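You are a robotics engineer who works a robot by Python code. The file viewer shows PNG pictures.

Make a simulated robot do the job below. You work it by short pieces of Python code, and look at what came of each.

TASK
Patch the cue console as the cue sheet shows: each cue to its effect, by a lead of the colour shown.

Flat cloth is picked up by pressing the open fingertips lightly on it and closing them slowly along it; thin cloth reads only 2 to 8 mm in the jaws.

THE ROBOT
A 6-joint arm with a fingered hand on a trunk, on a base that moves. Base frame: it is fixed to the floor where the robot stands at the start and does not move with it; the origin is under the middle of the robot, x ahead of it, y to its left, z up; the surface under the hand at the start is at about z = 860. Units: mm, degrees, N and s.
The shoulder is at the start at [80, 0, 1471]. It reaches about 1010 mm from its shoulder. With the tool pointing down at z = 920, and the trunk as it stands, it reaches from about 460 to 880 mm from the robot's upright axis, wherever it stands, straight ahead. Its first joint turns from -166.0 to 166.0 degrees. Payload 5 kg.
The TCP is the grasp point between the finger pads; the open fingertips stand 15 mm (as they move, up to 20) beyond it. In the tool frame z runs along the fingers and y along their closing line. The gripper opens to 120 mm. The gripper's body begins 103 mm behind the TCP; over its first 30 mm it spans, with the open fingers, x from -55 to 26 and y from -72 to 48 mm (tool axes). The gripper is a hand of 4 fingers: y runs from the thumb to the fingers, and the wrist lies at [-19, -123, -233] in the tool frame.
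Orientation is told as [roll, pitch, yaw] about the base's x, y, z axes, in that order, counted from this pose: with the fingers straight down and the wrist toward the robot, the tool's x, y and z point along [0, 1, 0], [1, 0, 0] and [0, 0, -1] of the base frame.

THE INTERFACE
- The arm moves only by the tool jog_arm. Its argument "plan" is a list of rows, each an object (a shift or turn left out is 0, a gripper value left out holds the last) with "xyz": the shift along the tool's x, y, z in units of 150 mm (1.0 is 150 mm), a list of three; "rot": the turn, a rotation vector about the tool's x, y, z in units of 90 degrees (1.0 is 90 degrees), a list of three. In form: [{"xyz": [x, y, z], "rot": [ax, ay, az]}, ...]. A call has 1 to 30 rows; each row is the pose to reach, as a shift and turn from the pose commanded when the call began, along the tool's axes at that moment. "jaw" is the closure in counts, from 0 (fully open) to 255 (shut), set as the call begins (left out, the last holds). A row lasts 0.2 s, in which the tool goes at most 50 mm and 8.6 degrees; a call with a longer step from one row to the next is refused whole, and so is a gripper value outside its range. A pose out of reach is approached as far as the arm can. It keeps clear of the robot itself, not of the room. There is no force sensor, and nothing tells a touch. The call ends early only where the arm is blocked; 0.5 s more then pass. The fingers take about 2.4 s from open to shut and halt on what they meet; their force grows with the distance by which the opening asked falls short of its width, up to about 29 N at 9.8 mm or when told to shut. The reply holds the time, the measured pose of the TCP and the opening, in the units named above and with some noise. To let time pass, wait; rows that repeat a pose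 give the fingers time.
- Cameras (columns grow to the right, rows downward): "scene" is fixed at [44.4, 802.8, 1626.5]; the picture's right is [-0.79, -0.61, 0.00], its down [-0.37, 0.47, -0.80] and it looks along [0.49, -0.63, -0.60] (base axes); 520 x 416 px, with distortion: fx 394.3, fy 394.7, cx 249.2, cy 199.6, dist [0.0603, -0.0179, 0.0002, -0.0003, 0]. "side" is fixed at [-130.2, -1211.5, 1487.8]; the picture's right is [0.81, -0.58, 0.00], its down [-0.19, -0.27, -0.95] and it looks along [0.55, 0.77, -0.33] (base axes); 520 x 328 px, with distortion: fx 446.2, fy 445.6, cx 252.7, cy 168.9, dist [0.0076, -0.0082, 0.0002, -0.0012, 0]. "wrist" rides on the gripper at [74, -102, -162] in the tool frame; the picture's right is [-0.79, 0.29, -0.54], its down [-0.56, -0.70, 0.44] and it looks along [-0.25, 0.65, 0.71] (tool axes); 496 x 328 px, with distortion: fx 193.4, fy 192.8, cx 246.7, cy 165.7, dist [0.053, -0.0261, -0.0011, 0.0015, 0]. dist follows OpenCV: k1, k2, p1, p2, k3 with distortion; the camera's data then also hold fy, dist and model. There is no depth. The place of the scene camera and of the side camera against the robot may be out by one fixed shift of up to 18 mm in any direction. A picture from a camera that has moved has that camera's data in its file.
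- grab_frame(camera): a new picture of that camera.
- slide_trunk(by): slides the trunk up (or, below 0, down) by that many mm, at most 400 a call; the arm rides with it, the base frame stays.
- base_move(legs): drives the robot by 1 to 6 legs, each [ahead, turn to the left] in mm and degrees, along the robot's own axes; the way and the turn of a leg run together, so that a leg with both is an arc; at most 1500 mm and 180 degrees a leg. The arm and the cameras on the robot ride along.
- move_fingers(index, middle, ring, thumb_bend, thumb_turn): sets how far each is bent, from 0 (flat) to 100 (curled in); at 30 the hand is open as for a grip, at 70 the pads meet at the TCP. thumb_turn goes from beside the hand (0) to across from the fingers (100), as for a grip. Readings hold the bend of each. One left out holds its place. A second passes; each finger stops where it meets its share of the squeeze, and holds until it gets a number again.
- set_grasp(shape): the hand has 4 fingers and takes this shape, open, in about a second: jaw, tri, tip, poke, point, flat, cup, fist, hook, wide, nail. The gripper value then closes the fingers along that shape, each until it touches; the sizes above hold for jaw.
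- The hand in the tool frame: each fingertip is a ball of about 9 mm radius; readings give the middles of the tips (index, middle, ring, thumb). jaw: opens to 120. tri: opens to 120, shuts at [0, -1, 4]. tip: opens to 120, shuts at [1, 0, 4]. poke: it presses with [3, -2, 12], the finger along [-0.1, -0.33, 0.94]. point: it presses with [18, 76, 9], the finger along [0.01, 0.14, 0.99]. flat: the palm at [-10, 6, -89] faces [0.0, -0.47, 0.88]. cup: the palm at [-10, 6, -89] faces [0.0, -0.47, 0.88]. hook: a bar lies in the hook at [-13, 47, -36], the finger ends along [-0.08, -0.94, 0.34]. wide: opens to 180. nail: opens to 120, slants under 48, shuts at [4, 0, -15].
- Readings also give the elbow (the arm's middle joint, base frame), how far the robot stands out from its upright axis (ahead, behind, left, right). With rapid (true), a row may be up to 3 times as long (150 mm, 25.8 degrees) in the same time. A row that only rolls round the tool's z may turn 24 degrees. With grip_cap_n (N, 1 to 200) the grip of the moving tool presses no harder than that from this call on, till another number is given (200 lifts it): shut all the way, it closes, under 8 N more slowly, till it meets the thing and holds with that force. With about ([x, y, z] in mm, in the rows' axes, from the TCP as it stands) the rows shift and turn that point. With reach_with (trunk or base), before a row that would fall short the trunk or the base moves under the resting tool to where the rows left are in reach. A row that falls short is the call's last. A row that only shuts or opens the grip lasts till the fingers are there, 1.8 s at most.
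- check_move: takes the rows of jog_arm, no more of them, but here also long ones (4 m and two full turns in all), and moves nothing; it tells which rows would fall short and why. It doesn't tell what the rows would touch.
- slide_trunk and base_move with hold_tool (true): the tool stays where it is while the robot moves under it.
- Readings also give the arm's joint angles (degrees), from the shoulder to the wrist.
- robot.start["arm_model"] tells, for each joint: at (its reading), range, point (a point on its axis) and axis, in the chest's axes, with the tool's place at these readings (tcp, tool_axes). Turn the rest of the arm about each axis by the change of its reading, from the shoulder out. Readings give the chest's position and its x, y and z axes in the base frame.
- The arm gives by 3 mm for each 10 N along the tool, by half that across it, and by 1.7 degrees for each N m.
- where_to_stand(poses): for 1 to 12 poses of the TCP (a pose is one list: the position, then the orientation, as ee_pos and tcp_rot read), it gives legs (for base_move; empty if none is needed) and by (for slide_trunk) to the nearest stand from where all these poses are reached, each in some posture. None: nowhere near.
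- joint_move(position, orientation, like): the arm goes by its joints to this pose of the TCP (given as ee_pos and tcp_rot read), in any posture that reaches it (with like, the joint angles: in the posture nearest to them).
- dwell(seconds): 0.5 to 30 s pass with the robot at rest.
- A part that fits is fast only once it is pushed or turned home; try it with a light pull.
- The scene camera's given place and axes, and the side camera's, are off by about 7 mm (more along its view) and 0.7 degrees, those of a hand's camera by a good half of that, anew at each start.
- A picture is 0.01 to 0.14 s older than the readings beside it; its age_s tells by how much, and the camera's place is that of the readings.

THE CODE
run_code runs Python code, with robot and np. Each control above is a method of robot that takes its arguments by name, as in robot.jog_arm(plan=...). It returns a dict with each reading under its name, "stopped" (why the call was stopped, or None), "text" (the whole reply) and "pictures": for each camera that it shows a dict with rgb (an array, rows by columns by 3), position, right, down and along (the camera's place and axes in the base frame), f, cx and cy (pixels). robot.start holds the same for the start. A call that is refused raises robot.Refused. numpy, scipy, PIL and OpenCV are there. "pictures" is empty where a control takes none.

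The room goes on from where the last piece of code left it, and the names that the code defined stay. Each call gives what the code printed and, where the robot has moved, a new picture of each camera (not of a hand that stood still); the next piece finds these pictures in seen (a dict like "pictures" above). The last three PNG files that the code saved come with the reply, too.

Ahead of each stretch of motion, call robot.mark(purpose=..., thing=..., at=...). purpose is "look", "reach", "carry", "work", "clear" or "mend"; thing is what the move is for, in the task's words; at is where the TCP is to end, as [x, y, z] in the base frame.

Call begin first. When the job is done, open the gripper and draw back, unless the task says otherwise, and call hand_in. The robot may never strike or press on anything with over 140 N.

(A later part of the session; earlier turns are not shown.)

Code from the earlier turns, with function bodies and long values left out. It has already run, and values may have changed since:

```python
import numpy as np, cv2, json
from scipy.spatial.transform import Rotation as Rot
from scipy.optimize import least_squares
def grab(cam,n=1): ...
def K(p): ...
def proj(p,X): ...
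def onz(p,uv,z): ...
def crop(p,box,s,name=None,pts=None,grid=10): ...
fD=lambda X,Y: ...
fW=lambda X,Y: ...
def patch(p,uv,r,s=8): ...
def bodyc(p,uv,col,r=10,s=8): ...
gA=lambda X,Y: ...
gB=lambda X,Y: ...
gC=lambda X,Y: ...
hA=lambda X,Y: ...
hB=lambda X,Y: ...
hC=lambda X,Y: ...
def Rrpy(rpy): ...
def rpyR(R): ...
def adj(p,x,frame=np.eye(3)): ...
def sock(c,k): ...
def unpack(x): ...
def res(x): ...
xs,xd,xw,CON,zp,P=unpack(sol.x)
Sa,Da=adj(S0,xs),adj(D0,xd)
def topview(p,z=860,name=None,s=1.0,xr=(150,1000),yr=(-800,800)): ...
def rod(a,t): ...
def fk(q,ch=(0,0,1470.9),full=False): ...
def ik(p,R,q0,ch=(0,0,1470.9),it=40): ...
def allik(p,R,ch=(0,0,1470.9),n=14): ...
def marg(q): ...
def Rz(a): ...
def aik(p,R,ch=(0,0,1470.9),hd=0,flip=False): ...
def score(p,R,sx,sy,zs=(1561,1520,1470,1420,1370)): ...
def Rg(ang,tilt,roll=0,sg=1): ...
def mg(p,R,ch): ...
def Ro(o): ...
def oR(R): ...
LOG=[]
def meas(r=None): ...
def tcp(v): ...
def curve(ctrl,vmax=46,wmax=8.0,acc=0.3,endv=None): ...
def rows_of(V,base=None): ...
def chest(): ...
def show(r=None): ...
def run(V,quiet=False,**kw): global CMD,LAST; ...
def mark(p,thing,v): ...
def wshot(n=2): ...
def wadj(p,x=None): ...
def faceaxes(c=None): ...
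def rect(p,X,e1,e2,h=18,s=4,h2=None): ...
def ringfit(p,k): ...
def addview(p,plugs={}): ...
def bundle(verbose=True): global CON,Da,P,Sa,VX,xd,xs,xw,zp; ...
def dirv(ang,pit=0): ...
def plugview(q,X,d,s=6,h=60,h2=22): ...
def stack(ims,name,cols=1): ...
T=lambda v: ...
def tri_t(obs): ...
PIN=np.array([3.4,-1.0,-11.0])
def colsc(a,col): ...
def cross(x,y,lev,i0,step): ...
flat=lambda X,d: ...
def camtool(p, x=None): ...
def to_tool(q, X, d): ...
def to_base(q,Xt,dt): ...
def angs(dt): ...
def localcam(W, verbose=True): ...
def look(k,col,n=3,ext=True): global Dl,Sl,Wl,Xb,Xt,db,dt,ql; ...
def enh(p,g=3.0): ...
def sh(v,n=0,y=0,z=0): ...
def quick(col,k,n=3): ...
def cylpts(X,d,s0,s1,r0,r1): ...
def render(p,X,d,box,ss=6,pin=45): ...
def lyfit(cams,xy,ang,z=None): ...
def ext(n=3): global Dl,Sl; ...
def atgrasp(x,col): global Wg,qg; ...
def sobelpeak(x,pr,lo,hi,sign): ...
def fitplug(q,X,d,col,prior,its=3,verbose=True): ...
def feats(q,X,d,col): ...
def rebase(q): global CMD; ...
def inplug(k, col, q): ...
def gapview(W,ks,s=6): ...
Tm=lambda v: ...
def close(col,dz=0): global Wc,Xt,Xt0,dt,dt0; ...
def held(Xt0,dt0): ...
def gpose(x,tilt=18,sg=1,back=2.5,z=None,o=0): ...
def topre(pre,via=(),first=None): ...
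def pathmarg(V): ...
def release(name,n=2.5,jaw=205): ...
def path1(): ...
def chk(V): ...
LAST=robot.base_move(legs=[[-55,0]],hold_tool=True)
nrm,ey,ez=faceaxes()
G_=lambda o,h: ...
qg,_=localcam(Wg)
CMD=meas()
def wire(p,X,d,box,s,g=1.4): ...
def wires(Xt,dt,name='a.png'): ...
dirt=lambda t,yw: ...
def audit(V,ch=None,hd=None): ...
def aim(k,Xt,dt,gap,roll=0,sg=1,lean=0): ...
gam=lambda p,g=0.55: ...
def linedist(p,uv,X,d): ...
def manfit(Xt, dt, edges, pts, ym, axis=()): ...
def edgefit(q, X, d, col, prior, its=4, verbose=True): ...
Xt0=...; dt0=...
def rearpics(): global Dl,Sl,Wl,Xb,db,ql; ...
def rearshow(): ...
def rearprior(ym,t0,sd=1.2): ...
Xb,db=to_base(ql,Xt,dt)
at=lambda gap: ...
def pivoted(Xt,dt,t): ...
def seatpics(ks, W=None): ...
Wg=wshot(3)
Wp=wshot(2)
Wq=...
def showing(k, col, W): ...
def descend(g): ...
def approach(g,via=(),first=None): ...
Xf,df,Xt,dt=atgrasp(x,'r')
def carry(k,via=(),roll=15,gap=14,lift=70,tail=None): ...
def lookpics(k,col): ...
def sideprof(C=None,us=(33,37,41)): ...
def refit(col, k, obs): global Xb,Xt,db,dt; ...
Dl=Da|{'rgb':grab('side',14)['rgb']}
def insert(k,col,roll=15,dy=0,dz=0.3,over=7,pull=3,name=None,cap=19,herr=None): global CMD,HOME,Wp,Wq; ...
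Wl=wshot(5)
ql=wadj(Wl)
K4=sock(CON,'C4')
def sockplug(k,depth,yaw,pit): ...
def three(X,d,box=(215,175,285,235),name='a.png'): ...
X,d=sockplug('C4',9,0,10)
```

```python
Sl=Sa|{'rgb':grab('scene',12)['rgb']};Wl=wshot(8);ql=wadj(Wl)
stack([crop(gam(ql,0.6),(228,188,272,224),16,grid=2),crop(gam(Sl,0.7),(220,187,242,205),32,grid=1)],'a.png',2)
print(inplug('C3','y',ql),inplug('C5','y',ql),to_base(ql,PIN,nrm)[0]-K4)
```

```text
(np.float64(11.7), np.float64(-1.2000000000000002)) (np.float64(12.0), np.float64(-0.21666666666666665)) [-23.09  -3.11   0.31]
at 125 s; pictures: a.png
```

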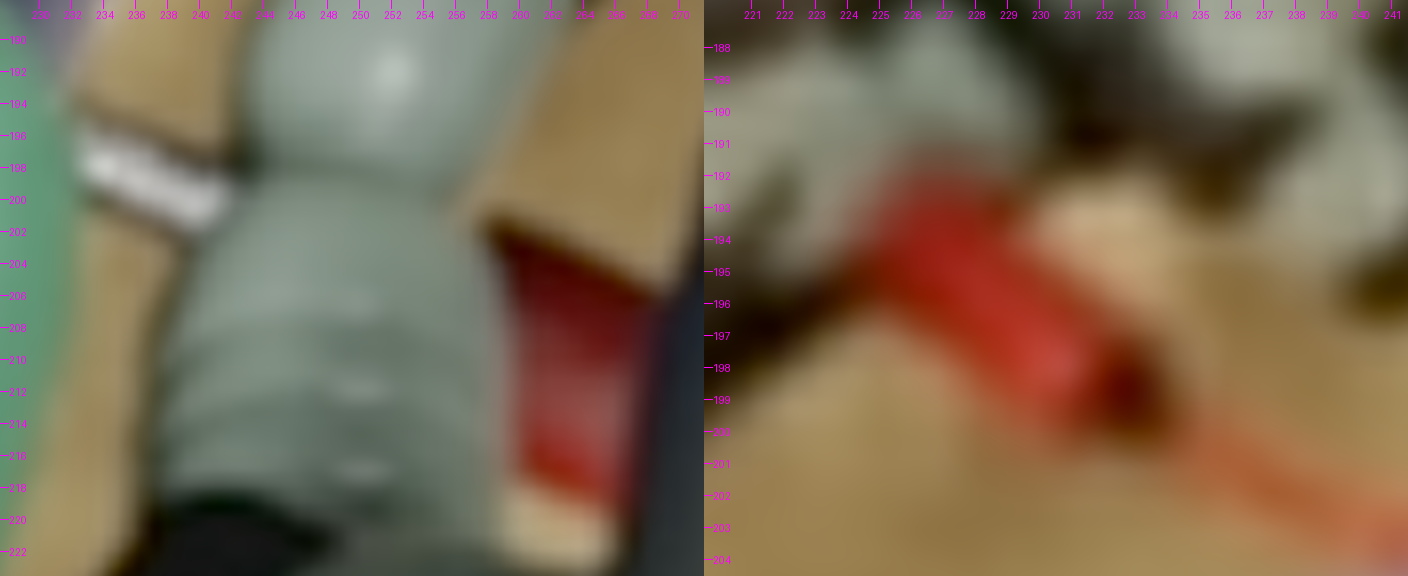

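```python
ql=wadj(Wl,xw+np.r_[Ro(CMD[3:]).T@(0.5*nrm-0.7*ey),0,0,0])
def res(x):
    X=x[:3];d=dirv(x[3],x[4]);r=[]
    for uv in[(259,202),(267,205.6),(260.5,217.6),(265,219.5)]: r.append((abs(linedist(ql,uv,X,d)[0])-7)/0.25)
    for uv in[(234,197.7),(239.5,200.1)]: r.append(linedist(ql,uv,X,d)[0]/0.2)
    e2=np.cross(X-ql['position'],d);e2/=np.linalg.norm(e2);r+=list((proj(ql,X+15.2*d+7*e2)[0]-[257.3,201.3])/1.5)
    r+=list((proj(Sl,X-19*d)[0]-[232.9,198.8])/0.3);r.append(linedist(Sl,(228.3,195.8),X,d)[0]/0.9)
    a,b=to_tool(ql,X,d);s0=(4.5-a[0])/b[0];r.append(((a+s0*b)[1]+2.9)/0.8)
    return np.array(r)
s_=least_squares(res,np.r_[K4-44*nrm,0,0],loss='soft_l1');X=s_.x[:3];d=dirv(*s_.x[3:]);e=X+45*d-K4
print(s_.x,np.sqrt(np.diag(np.linalg.inv(s_.jac.T@s_.jac))),s_.fun.round(1));print('tip',e@nrm,e@ey,e@ez);Xt,dt=to_tool(ql,X,d);print(Xt,angs(dt))
three(X,d)
```

```text
[698.31  90.19 900.54  -7.85   0.61] [1.17 0.57 1.04 1.22 3.29] [-2.9 -2.6 -1.  -1.6  0.  -0.5 -0.1 -0.6  0.1  0.3  0.1  0.5]
tip -0.5986805444111568 -4.279740961015885 -2.8236071760226196
[-19.95  -3.13 -14.07] [17.05  1.33]
at 125 s; pictures: a.png
```

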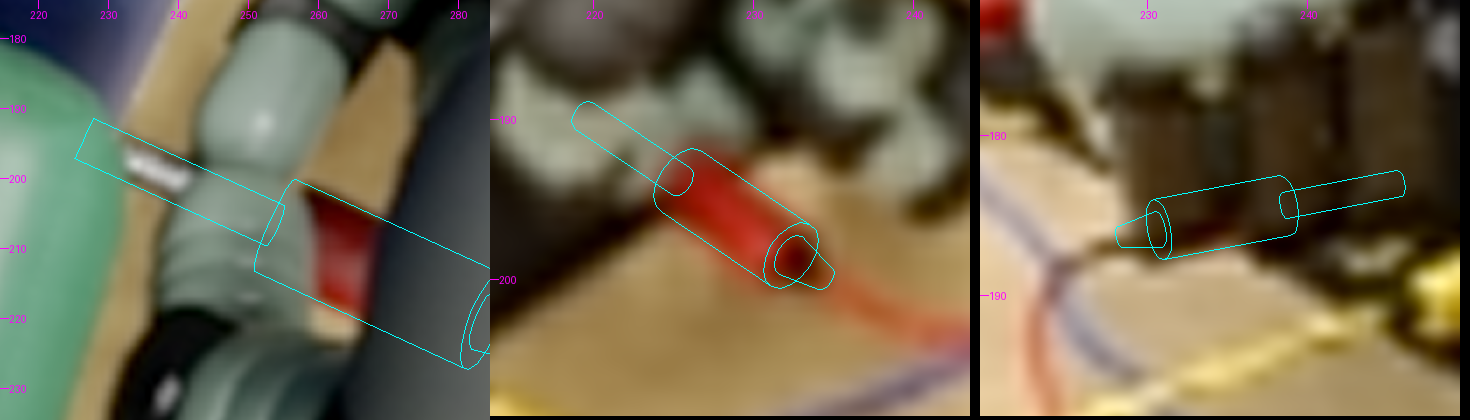

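```python
def posefor(X,d,Xt,dt,sg=1,roll=0):
    ang=np.degrees(np.arctan2(d[1],d[0]));R0_=Ro(np.array([ang+(0 if sg>0 else 180),sg*20.,0]))
    R=Rot.align_vectors([d],[R0_@dt])[0].as_matrix()@R0_;R=Rot.from_rotvec(d*np.radians(roll)).as_matrix()@R
    return np.r_[X-R@Xt+R@PIN,oR(R)]
pl=posefor(np.array([570,115,zp+0.8]),dirv(25),Xt,dt);print(pl)
V=np.r_[[sh(CMD,-6),sh(CMD,-18,0,3)],curve([sh(CMD,-18,0,3),[620,110,945,20,18,8],[545,200,945,60,18,0],[520,290,940,75,18,0],[545,200,925,55,18,0],pl+[-8,8,40,8,0,0],pl+[0,0,16,0,0,0]],vmax=38),[pl+[0,0,h,0,0,0] for h in(9,3,0)]];print(audit(V),V[:,1].max())
mark('mend','red lead plug for CUE 4',pl)
r=run(V,grip_cap_n=12);print(r['fingertips'])
ext();topview(Sl,zp-4,'b.png',s=1.3,xr=(330,760),yr=(-400,400));Wl=wshot(3);crop(Wl,(150,120,330,260),5,'a.png')
```

```text
[591.76 123.39 871.88  26.33  17.05   0.03]
rows 23 margin 26 bend 48 step 9 elbow x 152 (>15) z 1070 gap 25 qend [-24.  14.  81. -37. -79.  95.] 254.27709542567317
t 131.0 stop None pose [593.  123.1 871.6  26.6  16.9   0.1] err [ 1.2 -0.3 -0.3  0.3 -0.1  0.1] w 0.4 tips [6.3, 6.9, -14.8] [3.3, -10.9, -16.4] chz 1470.8
[[6.3, 6.9, -14.8], [-11.7, -3.0, -69.1], [-32.9, -5.5, -77.6], [3.3, -10.9, -16.4]]
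at 131 s; pictures: scene, wrist, side, b.png, a.png
```

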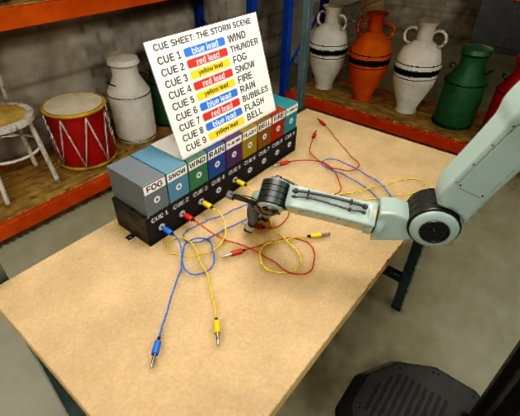

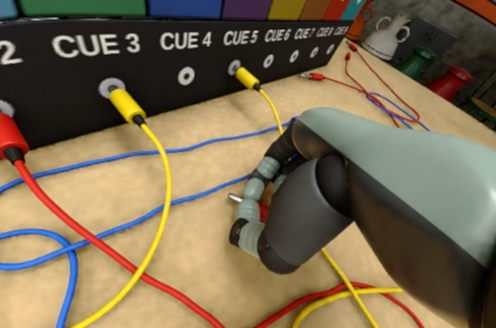

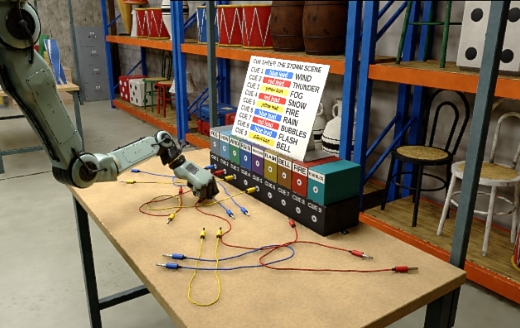

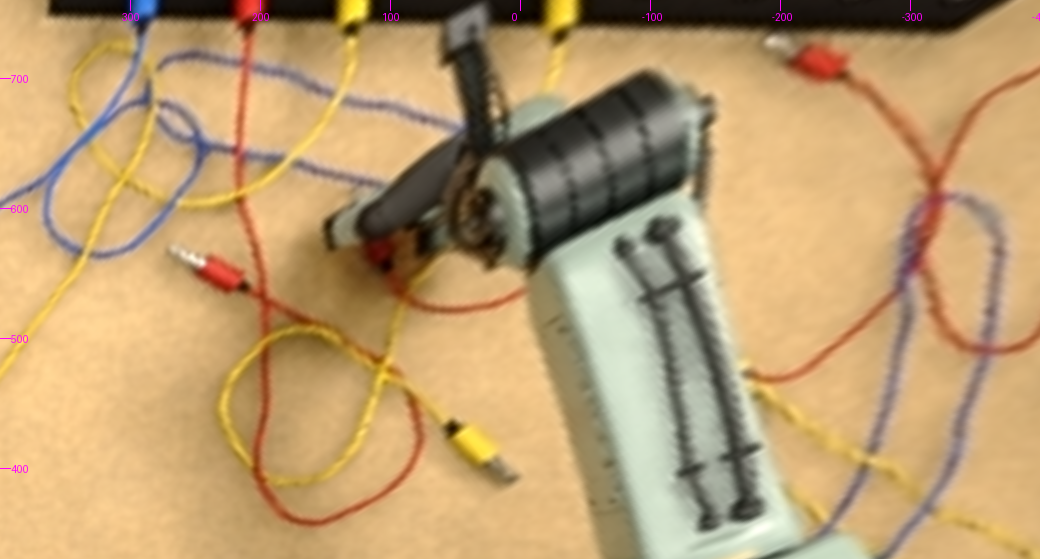

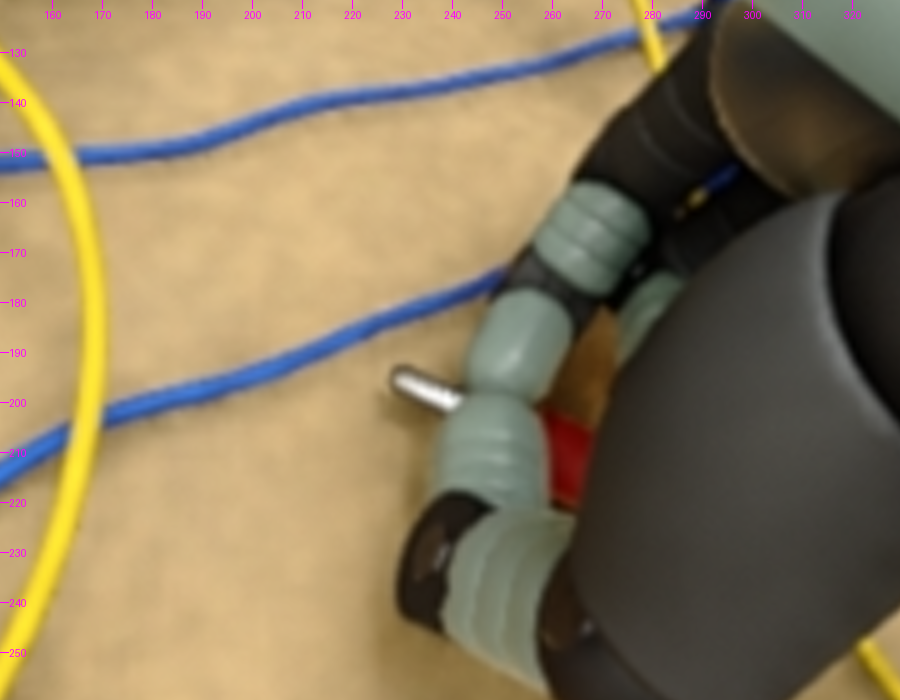

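```python
g=gpose(np.r_[570,115,25.],16.5,1,back=1.5,o=-1);b=CMD.copy()
mark('mend','red lead plug for CUE 4',g)
r=run([b,b,b+[0,0,2,0,0,0],(b+g)/2+[0,0,5,0,0,0],g+[0,0,7,0,0,0]],jaw=198)
Xf,df,Xt,dt=atgrasp(np.r_[570,115,25.],'r');crop(Wg,(180,150,310,250),7,'a.png')
```

```text
t 133.5 stop None pose [569.3 112.8 871.8  25.1  16.5   0. ] err [ 1.1 -2.5 -1.8  0.1  0.   0. ] w 26.4 tips [4.0, 22.7, -14.3] [3.2, -22.9, -16.7] chz 1470.8
 sockets ['C4', 'C6', 'C7'] shift [-0.62  0.06 -0.61  0.02  0.02  0.11] cost 1.7
 fit cost 0.0 pin n=0 rms 0.00 body n=0 w 0.0 tip nan front 15.7 rear -12.3
 plug [559.96 111.06 867.17] ang 25.1 in tool [-7.34 -3.05 -8.92] [16.38 -0.01]
at 134 s; pictures: scene, wrist, side, a.png
```

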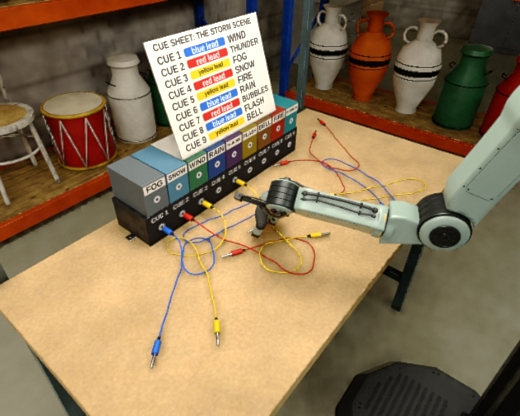

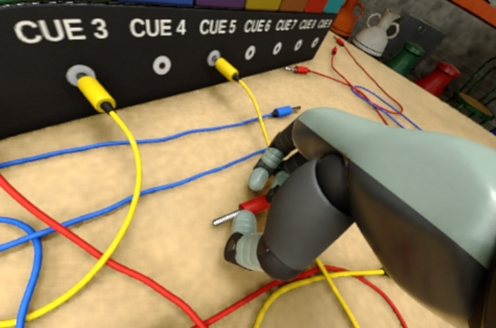

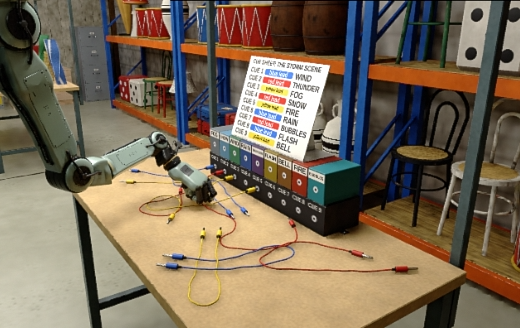

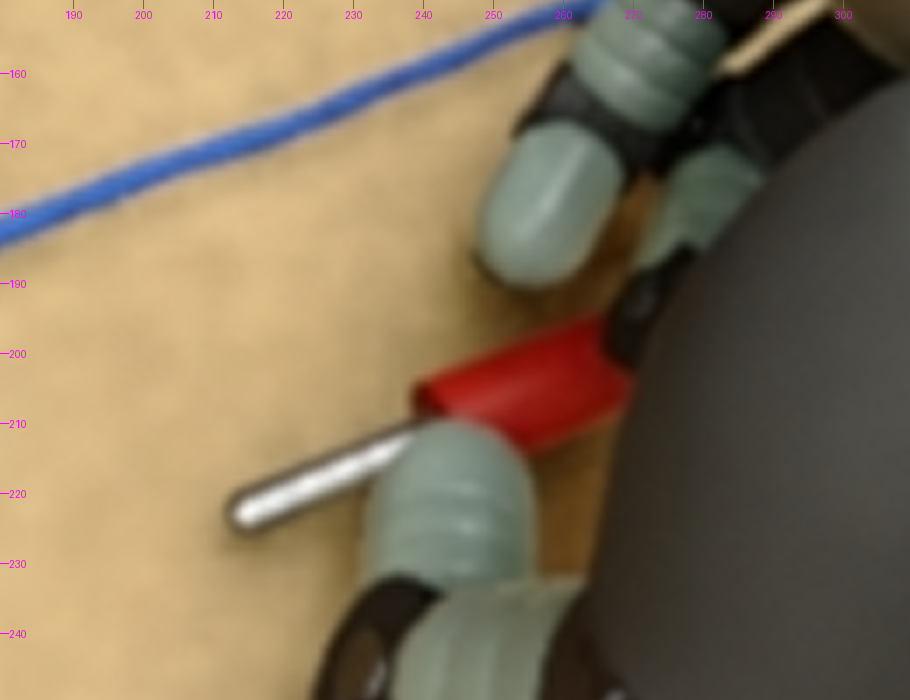

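```python
A_=onz(qg,(212.5,223.3),zp)[0];B_=onz(qg,(254,204.5),zp)[0];a0=np.degrees(np.arctan2(*(A_-B_)[1::-1]))
Xf,df=fitplug(qg,A_-45*dirv(a0),dirv(a0),'r',flat);x=np.r_[Xf[:2],np.degrees(np.arctan2(df[1],df[0]))];print(a0,x)
g=gpose(x-[0,0,4],17,1,back=2,o=-1)
V=np.r_[curve([CMD,CMD+[0,0,16,3,0,0],g+[0,0,24,-6,0,0],g+[0,0,15,0,0,0]],vmax=15),descend(g)[1:]];print(audit(V))
mark('mend','red lead plug for CUE 4',g)
r=run(V,jaw=200);print(r['fingertips'])
Xf,df,Xt,dt=atgrasp(x,'r');stack([plugview(qg,Xf,df)],'a.png')
```

```text
fit cost 0.9 pin n=1 rms 0.05 body n=3 w 13.6 tip nan front 15.6 rear -18.7
73.68355743619775 [559.09  99.29  73.22]
rows 11 margin 34 bend 88 step 10 elbow x 130 (>15) z 1065 gap 142 qend [ -9.   2.  96.  -6. -58.  37.]
t 136.1 stop None pose [558.1  96.1 867.7  69.4  16.8   0. ] err [ 0.6 -1.7  1.1  0.2 -0.2  0. ] w 25.7 tips [4.6, 22.5, -13.8] [3.2, -22.9, -16.7] chz 1470.8
[[4.6, 22.5, -13.8], [-10.9, -4.5, -56.3], [-33.2, -7.6, -65.3], [3.2, -22.9, -16.7]]
 sockets ['C4', 'C6', 'C7', 'C8', 'C9', 'E6', 'E7'] shift [ 0.82  0.49  0.61  0.02  0.02 -0.01] cost 1.2
 fit cost 3.8 pin n=5 rms 0.28 body n=3 w 13.5 tip 46.0 front 15.6 rear -16.4
 plug [560.34 109.97 867.17] ang 75.3 in tool [15.66 -4.7  -7.4 ] [16.85 -5.79]
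at 136 s; pictures: scene, wrist, side, a.png
```

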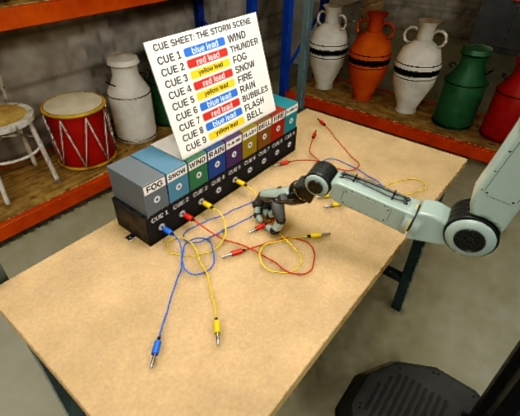

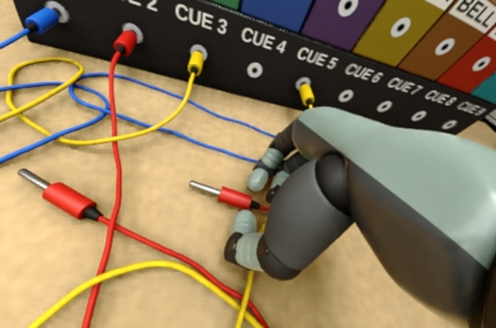

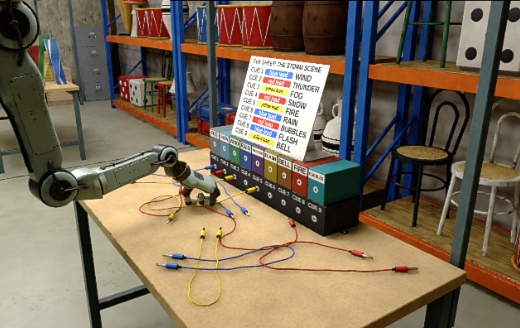

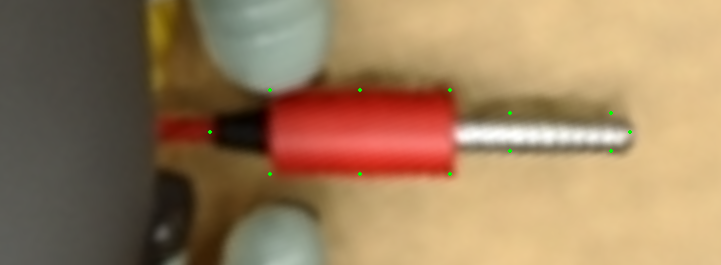

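```python
x=np.r_[Xf[:2],75.3];g=gpose(x-[0,0,3],17,1,back=1.5,o=0.3,z=866.3)
r=run([CMD+[0,0,3,0,0,0],g+[0,0,3,0,0,0],g]);Xt=np.array([5,-3,-11.]);dt=np.array([.955,-.05,.292])
w=close('r')
V,pi=carry('C4',[[600,100,935,25,18,9]],lift=55,tail=[]+[sh(aim('C4',Xt,dt,31,15),-22,0,4)]);print(audit(V))
if 4<w<13 and pathmarg(V)>1:
    mark('carry','red lead plug to CUE 4',pi)
    r=run(V,grip_cap_n=14);print(r['fingertips'][0],r['fingertips'][3]);lookpics('C4','r');sideprof()
a,_=rect(qg,sock(CON,'C4'),ey,ez,14,12);b,_=rect(wadj(Wl),sock(CON,'E4'),ey,ez,14,12);stack([crop(a,(0,0,337,337),1,grid=0),crop(b,(0,0,337,337),1,grid=0)],'b.png',2)
```

```text
t 137.1 stop None pose [560.  107.4 867.3  72.6  16.8   0. ] err [-0.2 -1.1  1.   0.3 -0.2  0. ] w 25.7 tips [4.6, 22.5, -13.8] [3.2, -22.9, -16.7] chz 1470.8
 fit cost 1.1 pin n=8 rms 0.07 body n=3 w 13.7 tip 45.8 front 15.6 rear -17.3
 closed w 8.6 [4.6, 11.0, -13.9] [2.7, -16.7, -16.9] in tool [ 5.7  -4.06 -9.98] [16.69 -7.85] ym -3.7 hz 10.4/11.2
rows 18 margin 21 bend 55 step 9 elbow x 136 (>15) z 1066 gap 46 qend [-15.  36.  55. -26. -90. 121.]
t 142.7 stop None pose [682.1  84.7 904.1  -8.9  14.7  14.6] err [ 0.4 -2.1  0.6  0.4  0.1 -0. ] w 6.2 tips [4.6, 11.0, -13.9] [3.5, -15.8, -16.4] chz 1470.8
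[4.6, 11.0, -13.9] [3.5, -15.8, -16.4]
 sockets ['E4'] shift [-0.09 -0.34  0.3   0.   -0.    0.  ] cost 0.1
 fit cost 0.8 pin n=11 rms 0.06 body n=3 w 13.4 tip 45.5 front 15.7 rear -16.1
 in hand [ 5.28 -4.37 -9.92] [16.65 -5.92] tip rel socket (n,y,z) [-13.24  -1.62   1.5 ] yaw,pitch [-1.58 -0.4 ]
 hand err [ 1.1 -0.8  1.9]
 v    [-9 -8 -7 -6 -5 -4 -3 -2 -1  0  1  2  3  4  5  6  7  8  9]
 u=33 [28 29 29 28 27 27 30 34 39 41 38 33 26 20 16 15 16 18 21]
 u=37 [31 30 30 30 29 29 31 36 42 46 46 38 28 17 11 11 14 18 22]
 u=41 [30 30 29 28 27 26 26 26 28 31 31 27 20 13  9  9 13 18 23]
at 143 s; pictures: scene, wrist, side, a.png, b.png
```

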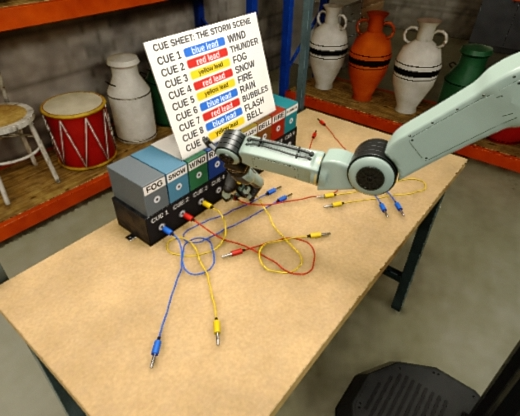

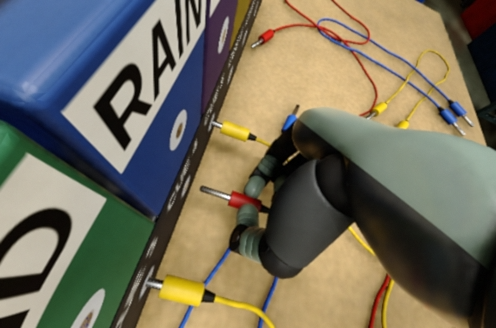

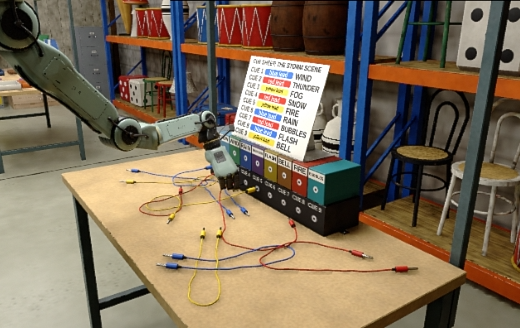

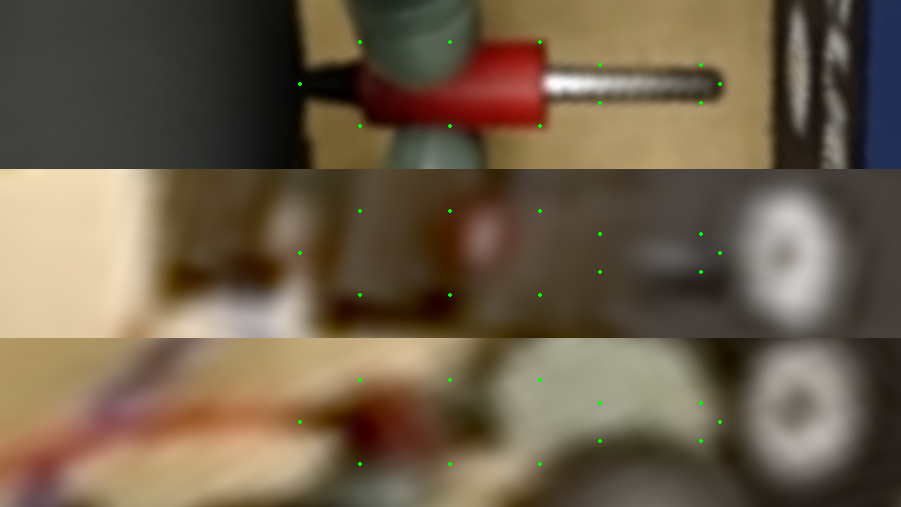

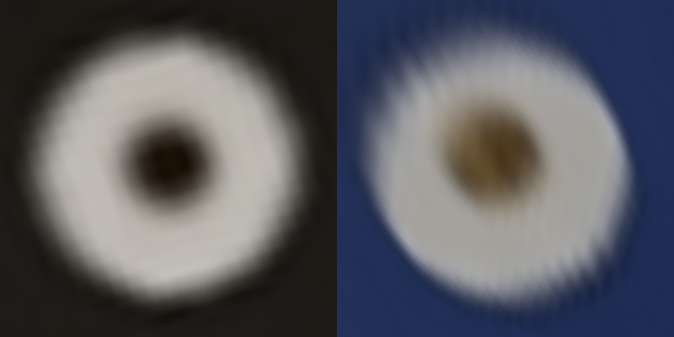

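```python
import inspect
print(CMD, meas())
```

```text
[681.65  86.86 903.47  -9.26  14.62  14.63] [682.09  84.71 904.08  -8.9   14.7   14.6 ]
at 143 s; pictures: none, as the robot has not moved
```

```python
lookpics('C4','r');sideprof()
from PIL import Image
Image.fromarray(Wl['rgb'].astype(np.uint8)).resize((1488,984),Image.LANCZOS).save('b.png')
```

```text
 sockets ['E4'] shift [-0.09 -0.34  0.3   0.   -0.    0.  ] cost 0.1
 fit cost 0.7 pin n=11 rms 0.05 body n=3 w 13.4 tip 45.5 front 15.7 rear -16.1
 in hand [ 5.28 -4.35 -9.92] [16.65 -5.99] tip rel socket (n,y,z) [-13.25  -1.58   1.51] yaw,pitch [-1.51 -0.38]
 hand err [ 1.1 -0.8  1.9]
 v    [-9 -8 -7 -6 -5 -4 -3 -2 -1  0  1  2  3  4  5  6  7  8  9]
 u=33 [28 29 29 28 27 27 29 34 38 41 38 33 26 20 16 16 17 18 21]
 u=37 [31 30 30 30 29 29 31 36 42 47 46 39 29 18 12 11 14 18 21]
 u=41 [30 29 29 28 27 26 26 26 29 31 32 28 20 13  8  8 12 17 22]
at 143 s; pictures: a.png, b.png
```

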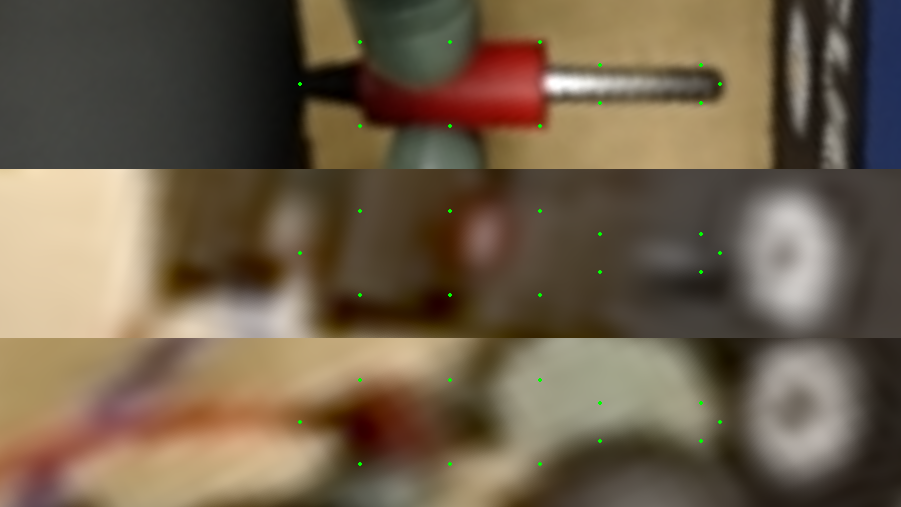

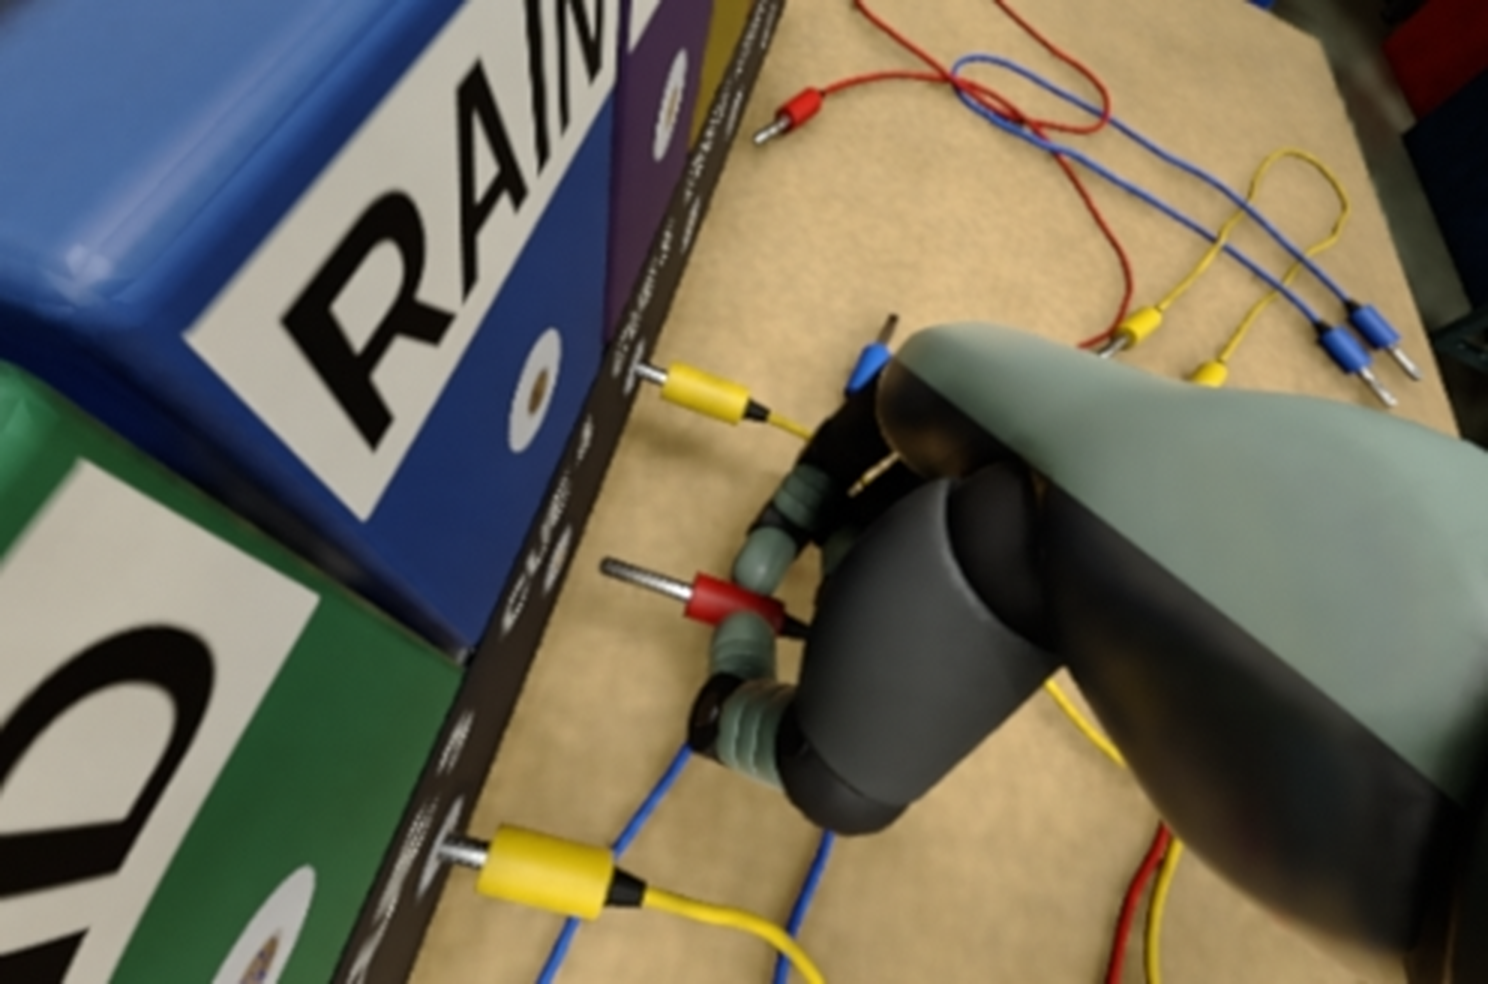

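```python
def ringv(C,X,d,k,half=13,uw=10):
    # where the socket's ring lies across the strip of this camera
    e2=np.cross(X-C['position'],d);e2/=np.linalg.norm(e2);S=sock(CON,k);n=np.cross(d,e2);P=C['position']
    Z=P+(S-P)*(((X-P)@n)/((S-P)@n))-X;u0,v0=Z@d,Z@e2
    a,_=rect(C,X+u0*d+v0*e2,d,e2,uw+4,8,half+3);return u0,v0,a
ims=[]
for C in (ql,Dl,Sl):
    u0,v0,a=ringv(C,Xb,db,'C4');print(round(u0,1),round(v0,2),a.shape)
    L=a.min(2);w=np.clip(L-0.5*(L.max()+np.percentile(L,20)),0,None);ims.append(Image.fromarray(np.clip(a,0,255).astype(np.uint8)))
    V_=(np.arange(L.shape[0])-(L.shape[0]-1)/2)/8;U_=(np.arange(L.shape[1])-(L.shape[1]-1)/2)/8
    print('  centroid du %.2f dv %.2f'%((w.sum(0)*U_).sum()/w.sum(),(w.sum(1)*V_).sum()/w.sum()))
    e2=np.cross(Xb-C['position'],db);e2/=np.linalg.norm(e2);print('  e2',np.array([e2@nrm,e2@ey,e2@ez]))
W=sum(i.width for i in ims);im=Image.new('RGB',(W,ims[0].height));x=0
for i in ims: im.paste(i,(x,0));x+=i.width
im.resize((im.width*2,im.height*2)).save('a.png')
```

```text
58.1 -2.23 (257, 225, 3)
  centroid du -2.36 dv 3.40
  e2 [-0.02 -0.96  0.27]
56.9 0.54 (257, 225, 3)
  centroid du 0.69 dv -0.22
  e2 [-0.02 -0.4  -0.92]
58.4 -2.38 (257, 225, 3)
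  centroid du 0.73 dv 0.28
  e2 [-0.01 -0.72  0.7 ]
at 143 s; pictures: a.png
```

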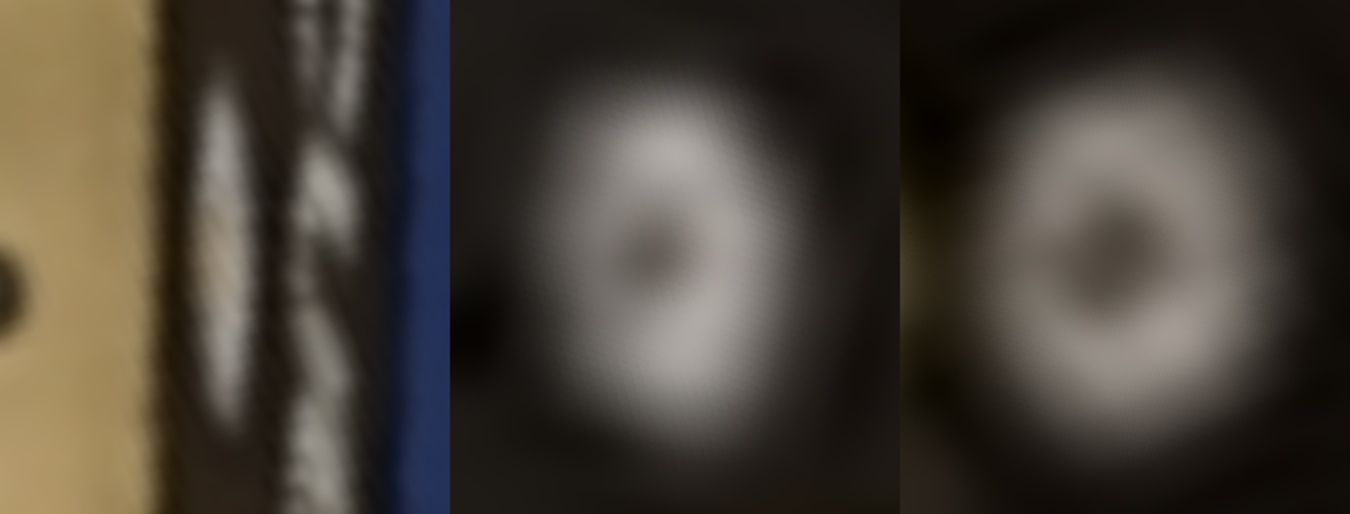

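```python
refit('r','C4',[(Dl,38,2.6,0.6)])
def rep(k,col,W,tag):
    q=wadj(W);F=feats(camtool(W),Xt,dt,col);s_=showing(k,col,W)
    print(' ',tag,'slip %.1f'%(F['front']-15.7),'side',F['body'][:,1].round(1),'pin',F['pin'][:,1].round(1)[::2] if len(F['pin']) else '','showing %.1f (hc %.0f) abs %.1f'%(*s_,inplug(k,col,q)[0]),'load',(to_base(q,PIN,nrm)[0]-CMD[:3]).round(1),'w',LAST['gripper_width']);return F,s_[0]
def enter(k,col,roll=15,dy=0,dz=0,depth=4.5,name=None,f=0.85):
    global CMD,AT,We
    he=to_base(ql,PIN,nrm)[0]-CMD[:3];CMD=CMD+np.r_[he*f,0,0,0]
    X_,d_=Xt.copy(),dt.copy();AT=lambda gap:sh(aim(k,X_,d_,gap,roll),0,dy,dz)
    print(' ',audit([AT(-25)]));mark('carry',name or 'plug into '+k,AT(-depth))
    run([AT(g_) for g_ in (9,5,2,-0.5,-2.5,-depth)]);We=wshot(3);rep(k,col,We,'entered')
    q=wadj(We);X,d=to_base(q,Xt,dt);ext()
    stack([plugview(q,X,d,s=6,h=75,h2=14),plugview(gam(Dl,0.6),X,d,s=6,h=75,h2=14),plugview(gam(Sl,0.7),X,d,s=6,h=75,h2=14)],'a.png')
def press(k,col,over=7,pull=3,name=None,cap=19):
    global Wp,Wq,HOME
    HOME=AT(-17.5);mark('work',name or 'press the plug home in '+k,HOME)
    run([AT(g_) for g_ in (-7.5,-11.5,-15.5,-19,-17.5-over*0.65,-17.5-over)],grip_cap_n=cap);Wp=wshot(2)
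    F,s_=rep(k,col,Wp,'pressed');slip=F['front']-15.7
    ok=slip>-5 and inplug(k,col,wadj(Wp))[0]<13.3 and LAST['gripper_width']>3.5
    ims=gapview(Wp,[k],8)
    if ok and pull:
        b=sh(CMD,-over-pull);mark('work','light pull on the '+(name or 'plug in '+k),b)
        run([(CMD+b)/2,b],grip_cap_n=12);Wq=wshot(2);rep(k,col,Wq,'pulled');ims+=gapview(Wq,[k],8)
    stack(ims,'a.png',2)
print(aim('C4',Xt,dt,13,15)-CMD, aim('C4',Xt,dt,-25,15))
P=aim('C4',Xt,dt,-25,15);print('camera at',tcp(P)+Ro(P[3:])@[74,-102,-162],audit([P]))
enter('C4','r',name='red plug into CUE 4')
```

```text
fit cost 2.1 pin n=11 rms 0.05 body n=3 w 13.5 tip 45.8 front 15.6 rear -16.2
 in hand [ 4.93 -3.81 -8.96] [17.96 -5.08] tip rel socket [-13.42  -2.27  -0.78]
[ 1.56 -0.26  1.13  2.86  1.98  0.22] [721.2   85.85 904.59  -6.4   16.61  14.85]
camera at [ 751.72  138.14 1089.85] rows 1 margin 33 bend 44 step 0 elbow x 373 (>15) z 1196 gap 15 qend [-14.  42.  44. -26. -82. 121.]
  rows 1 margin 33 bend 44 step 0 elbow x 373 (>15) z 1196 gap 15 qend [-14.  42.  44. -26. -82. 121.]
t 144.3 stop None pose [701.1  85.3 905.2  -6.4  16.5  14.9] err [ 0.4 -1.   0.6 -0.  -0.1  0.1] w 6.2 tips [4.6, 11.0, -13.9] [3.5, -15.8, -16.4] chz 1470.8
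  entered slip 0.1 side [-0.2 -0.1 -0.1] pin [-0.4 -0.3 -0.2 -0.2 -0.3] showing 23.3 (hc 15) abs 22.7 load [-0.2 -0.3 -0.7] w 6.2
at 144 s; pictures: scene, wrist, side, a.png
```

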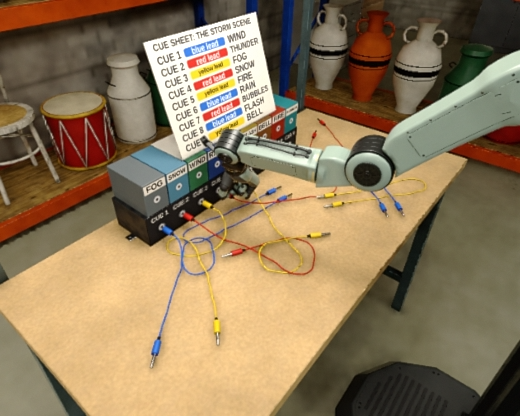

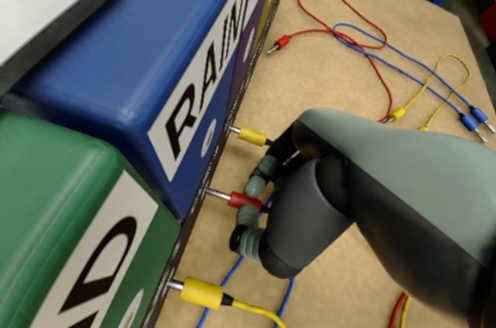

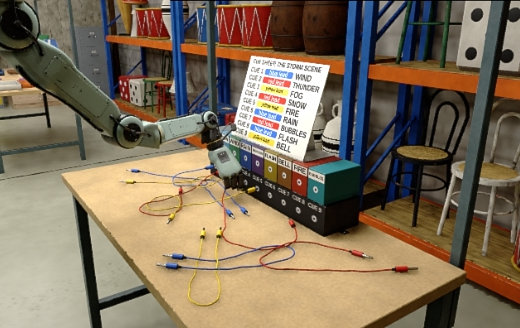

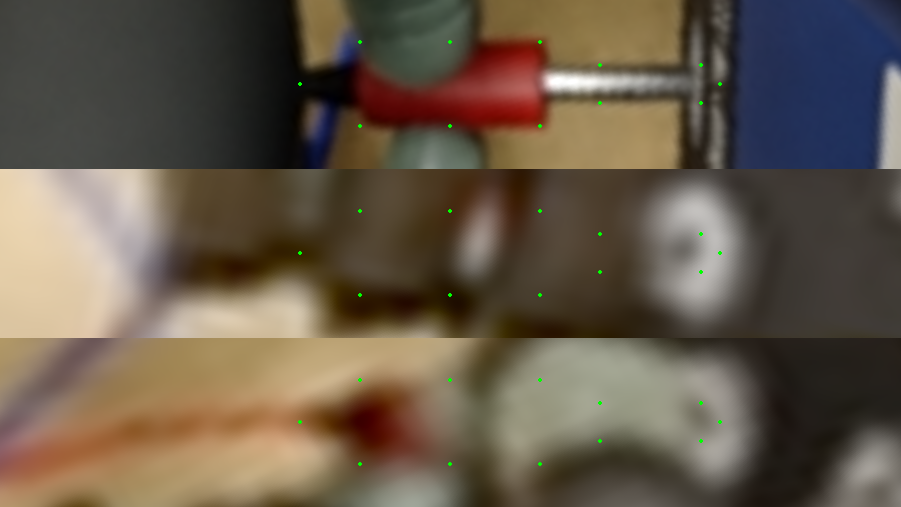

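```python
press('C4','r',name='red plug in CUE 4')
```

```text
t 145.9 stop None pose [715.6  85.9 902.6  -6.6  16.5  14.8] err [-5.1  0.1 -2.  -0.2 -0.1 -0. ] w 5.4 tips [10.1, 9.6, -14.1] [3.5, -15.8, -16.4] chz 1470.9
  pressed slip -2.7 side [0.2 0.2 0.1] pin  showing 14.2 (hc -1) abs 12.3 load [-4.9 -0.7 -1.5] w 5.4
t 146.8 stop None pose [712.4  87.2 904.8  -6.   16.8  14.9] err [1.7 1.2 0.2 0.4 0.2 0.1] w 5.3 tips [6.2, 10.0, -13.9] [6.3, -16.9, -17.3] chz 1470.3
  pulled slip -0.5 side [-0.4 -0.3 -0.3] pin [-0.2 -0.1  0. ] showing 13.3 (hc 3) abs 13.2 load [ 2.1 -0.3 -0.1] w 5.3
at 147 s; pictures: scene, wrist, side, a.png
```

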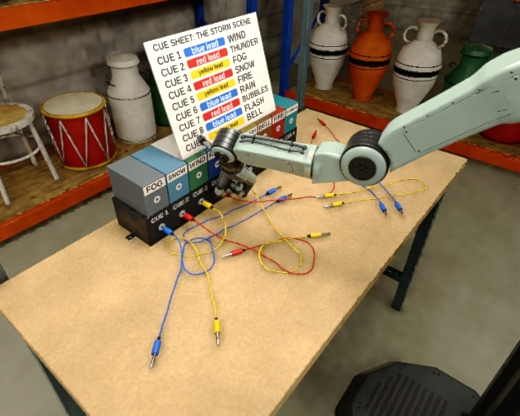

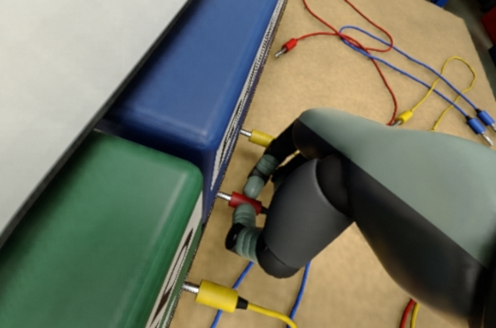

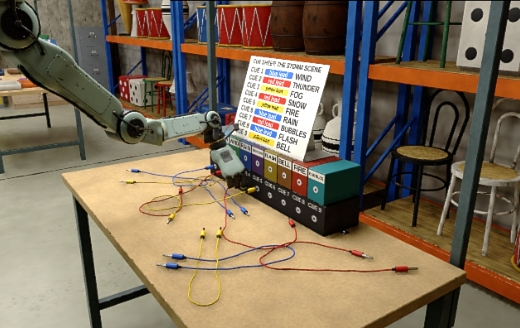

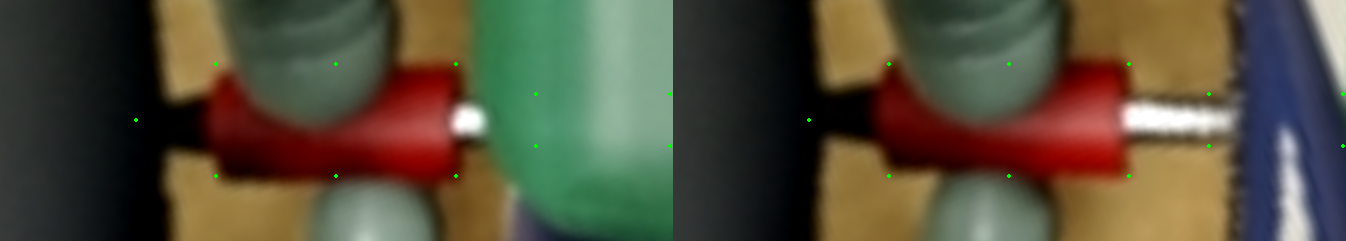

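```python
W=wshot(4)
for k,c in (('C3','y'),('C4','r'),('C5','y')): print(k,showing(k,c,W),inplug(k,c,wadj(W)),'| pressed',inplug(k,c,wadj(Wp)))
stack(gapview(W,['C3','C4','C5'],10),'a.png');print(meas()-CMD)
for c,r in LOG[-40:]:
    if 'fingertips' in r and c[0]>700: print(c.round(1),r.get('time'),np.round(r['fingertips'][0],1),np.round(r['fingertips'][3],1),r['gripper_width'],np.round(r['ee_pos']-tcp(c),1))
```

```text
C3 (np.float64(19.6), np.float64(3.2)) (np.float64(11.399999999999999), np.float64(-0.3)) | pressed (np.float64(11.799999999999999), np.float64(-0.6333333333333336))
C4 (np.float64(13.4), np.float64(3.2)) (np.float64(13.299999999999999), np.float64(-0.2333333333333334)) | pressed (np.float64(12.299999999999999), np.float64(0.5166666666666665))
C5 (np.float64(12.1), np.float64(3.2)) (np.float64(11.599999999999998), np.float64(0.4166666666666667)) | pressed (np.float64(12.2), np.float64(-0.08333333333333333))
[1.67 1.15 0.19 0.4  0.19 0.05]
[725.9 313.1 903.7  -4.2  16.6  24.9] None [  7.4  11.5 -14.6] [  0.8 -14.8 -16. ] 5.4 [-3.8  1.9  0.4]
[716.4 313.3 903.7  -4.2  16.6  24.9] None [  5.1  10.4 -13.9] [  2.9 -16.2 -16.7] 5.2 [2.7 0.5 1.4]
[718.9 313.3 903.7  -4.2  16.6  24.9] None [  4.8  18.9 -15.1] [  2.4 -23.  -17.2] 22.8 [0.7 5.3 2.7]
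[701.   15.6 907.  180.6 -20.3  10. ] None [  6.    6.8 -15.1] [  2.9 -11.3 -17.6] 1.6 [ 2.   1.7 -2.3]
[711.3  15.3 905.7 179.  -37.   10. ] None [  4.9  12.4 -13.9] [  4.8 -15.3 -16.4] 7.1 [-0.2 -2.9  0.9]
[721.4  15.1 905.7 179.  -41.   10. ] None [ 14.6  10.4 -13.6] [  4.8 -15.3 -16.4] 6.1 [-1.5 -2.6  4.1]
[723.4  16.  911.7 179.  -41.   10. ] None [  5.9  10.5 -13.6] [  6.4 -15.7 -15.9] 4.8 [ 0.2 -1.2 -1. ]
[715.4  16.2 909.7 179.  -41.   10. ] None [  5.3  10.7 -13.3] [  4.5 -14.5 -17.2] 4.8 [ 1.7 -2.   1. ]
[713.4  16.2 910.7 179.  -41.   10. ] None [  4.   22.  -13.9] [  2.8 -22.4 -16.9] 25.7 [ 1.5 -3.4  0.4]
[710.   11.8 904.9  -1.1  18.   15. ] None [  4.   22.  -13.9] [  2.8 -22.4 -16.9] 25.8 [-0.4 -1.2  1. ]
[711.   11.8 902.9  -1.1  18.   15. ] None [  4.   22.  -13.9] [  2.8 -22.4 -16.9] 25.8 [-0.  -1.6 -0.8]
[720.1  12.3 902.6  -1.1  18.   15. ] None [  7.5   9.7 -13.9] [  2.  -16.2 -17.4] 5.6 [-3.9 -3.1  1.3]
[711.1  12.5 902.6  -1.1  18.   15. ] None [  4.8  10.4 -13.4] [  4.9 -16.4 -16.4] 5.3 [ 0.8 -2.3  3. ]
[708.6  12.5 902.6  -1.1  18.   15. ] None [  6.1  10.  -14.2] [  5.9 -16.5 -16.8] 6.1 [ 4.  -1.6  1.7]
[712.6  11.1 902.9  -1.2  18.   15. ] None [  5.8  11.1 -14.4] [  6.  -19.  -16.9] 9.6 [-0.5 -1.   1.2]
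[720.1  85.6 903.2  -6.8  17.8  14.9] None [  6.3   6.9 -14.8] [  3.7 -11.5 -16.6] 0.0 [0.  1.1 1.4]
[700.7  86.3 904.6  -6.4  16.6  14.8] None [  4.6  11.  -13.9] [  3.5 -15.8 -16.4] 6.2 [ 0.4 -0.9  0.6]
[720.7  85.9 904.6  -6.4  16.6  14.8] None [ 10.1   9.6 -14.1] [  3.5 -15.8 -16.4] 5.4 [-5.1  0.1 -2. ]
[710.7  86.1 904.6  -6.4  16.6  14.8] None [  6.2  10.  -13.9] [  6.3 -16.9 -17.3] 5.3 [1.7 1.2 0.2]
at 147 s; pictures: a.png
```

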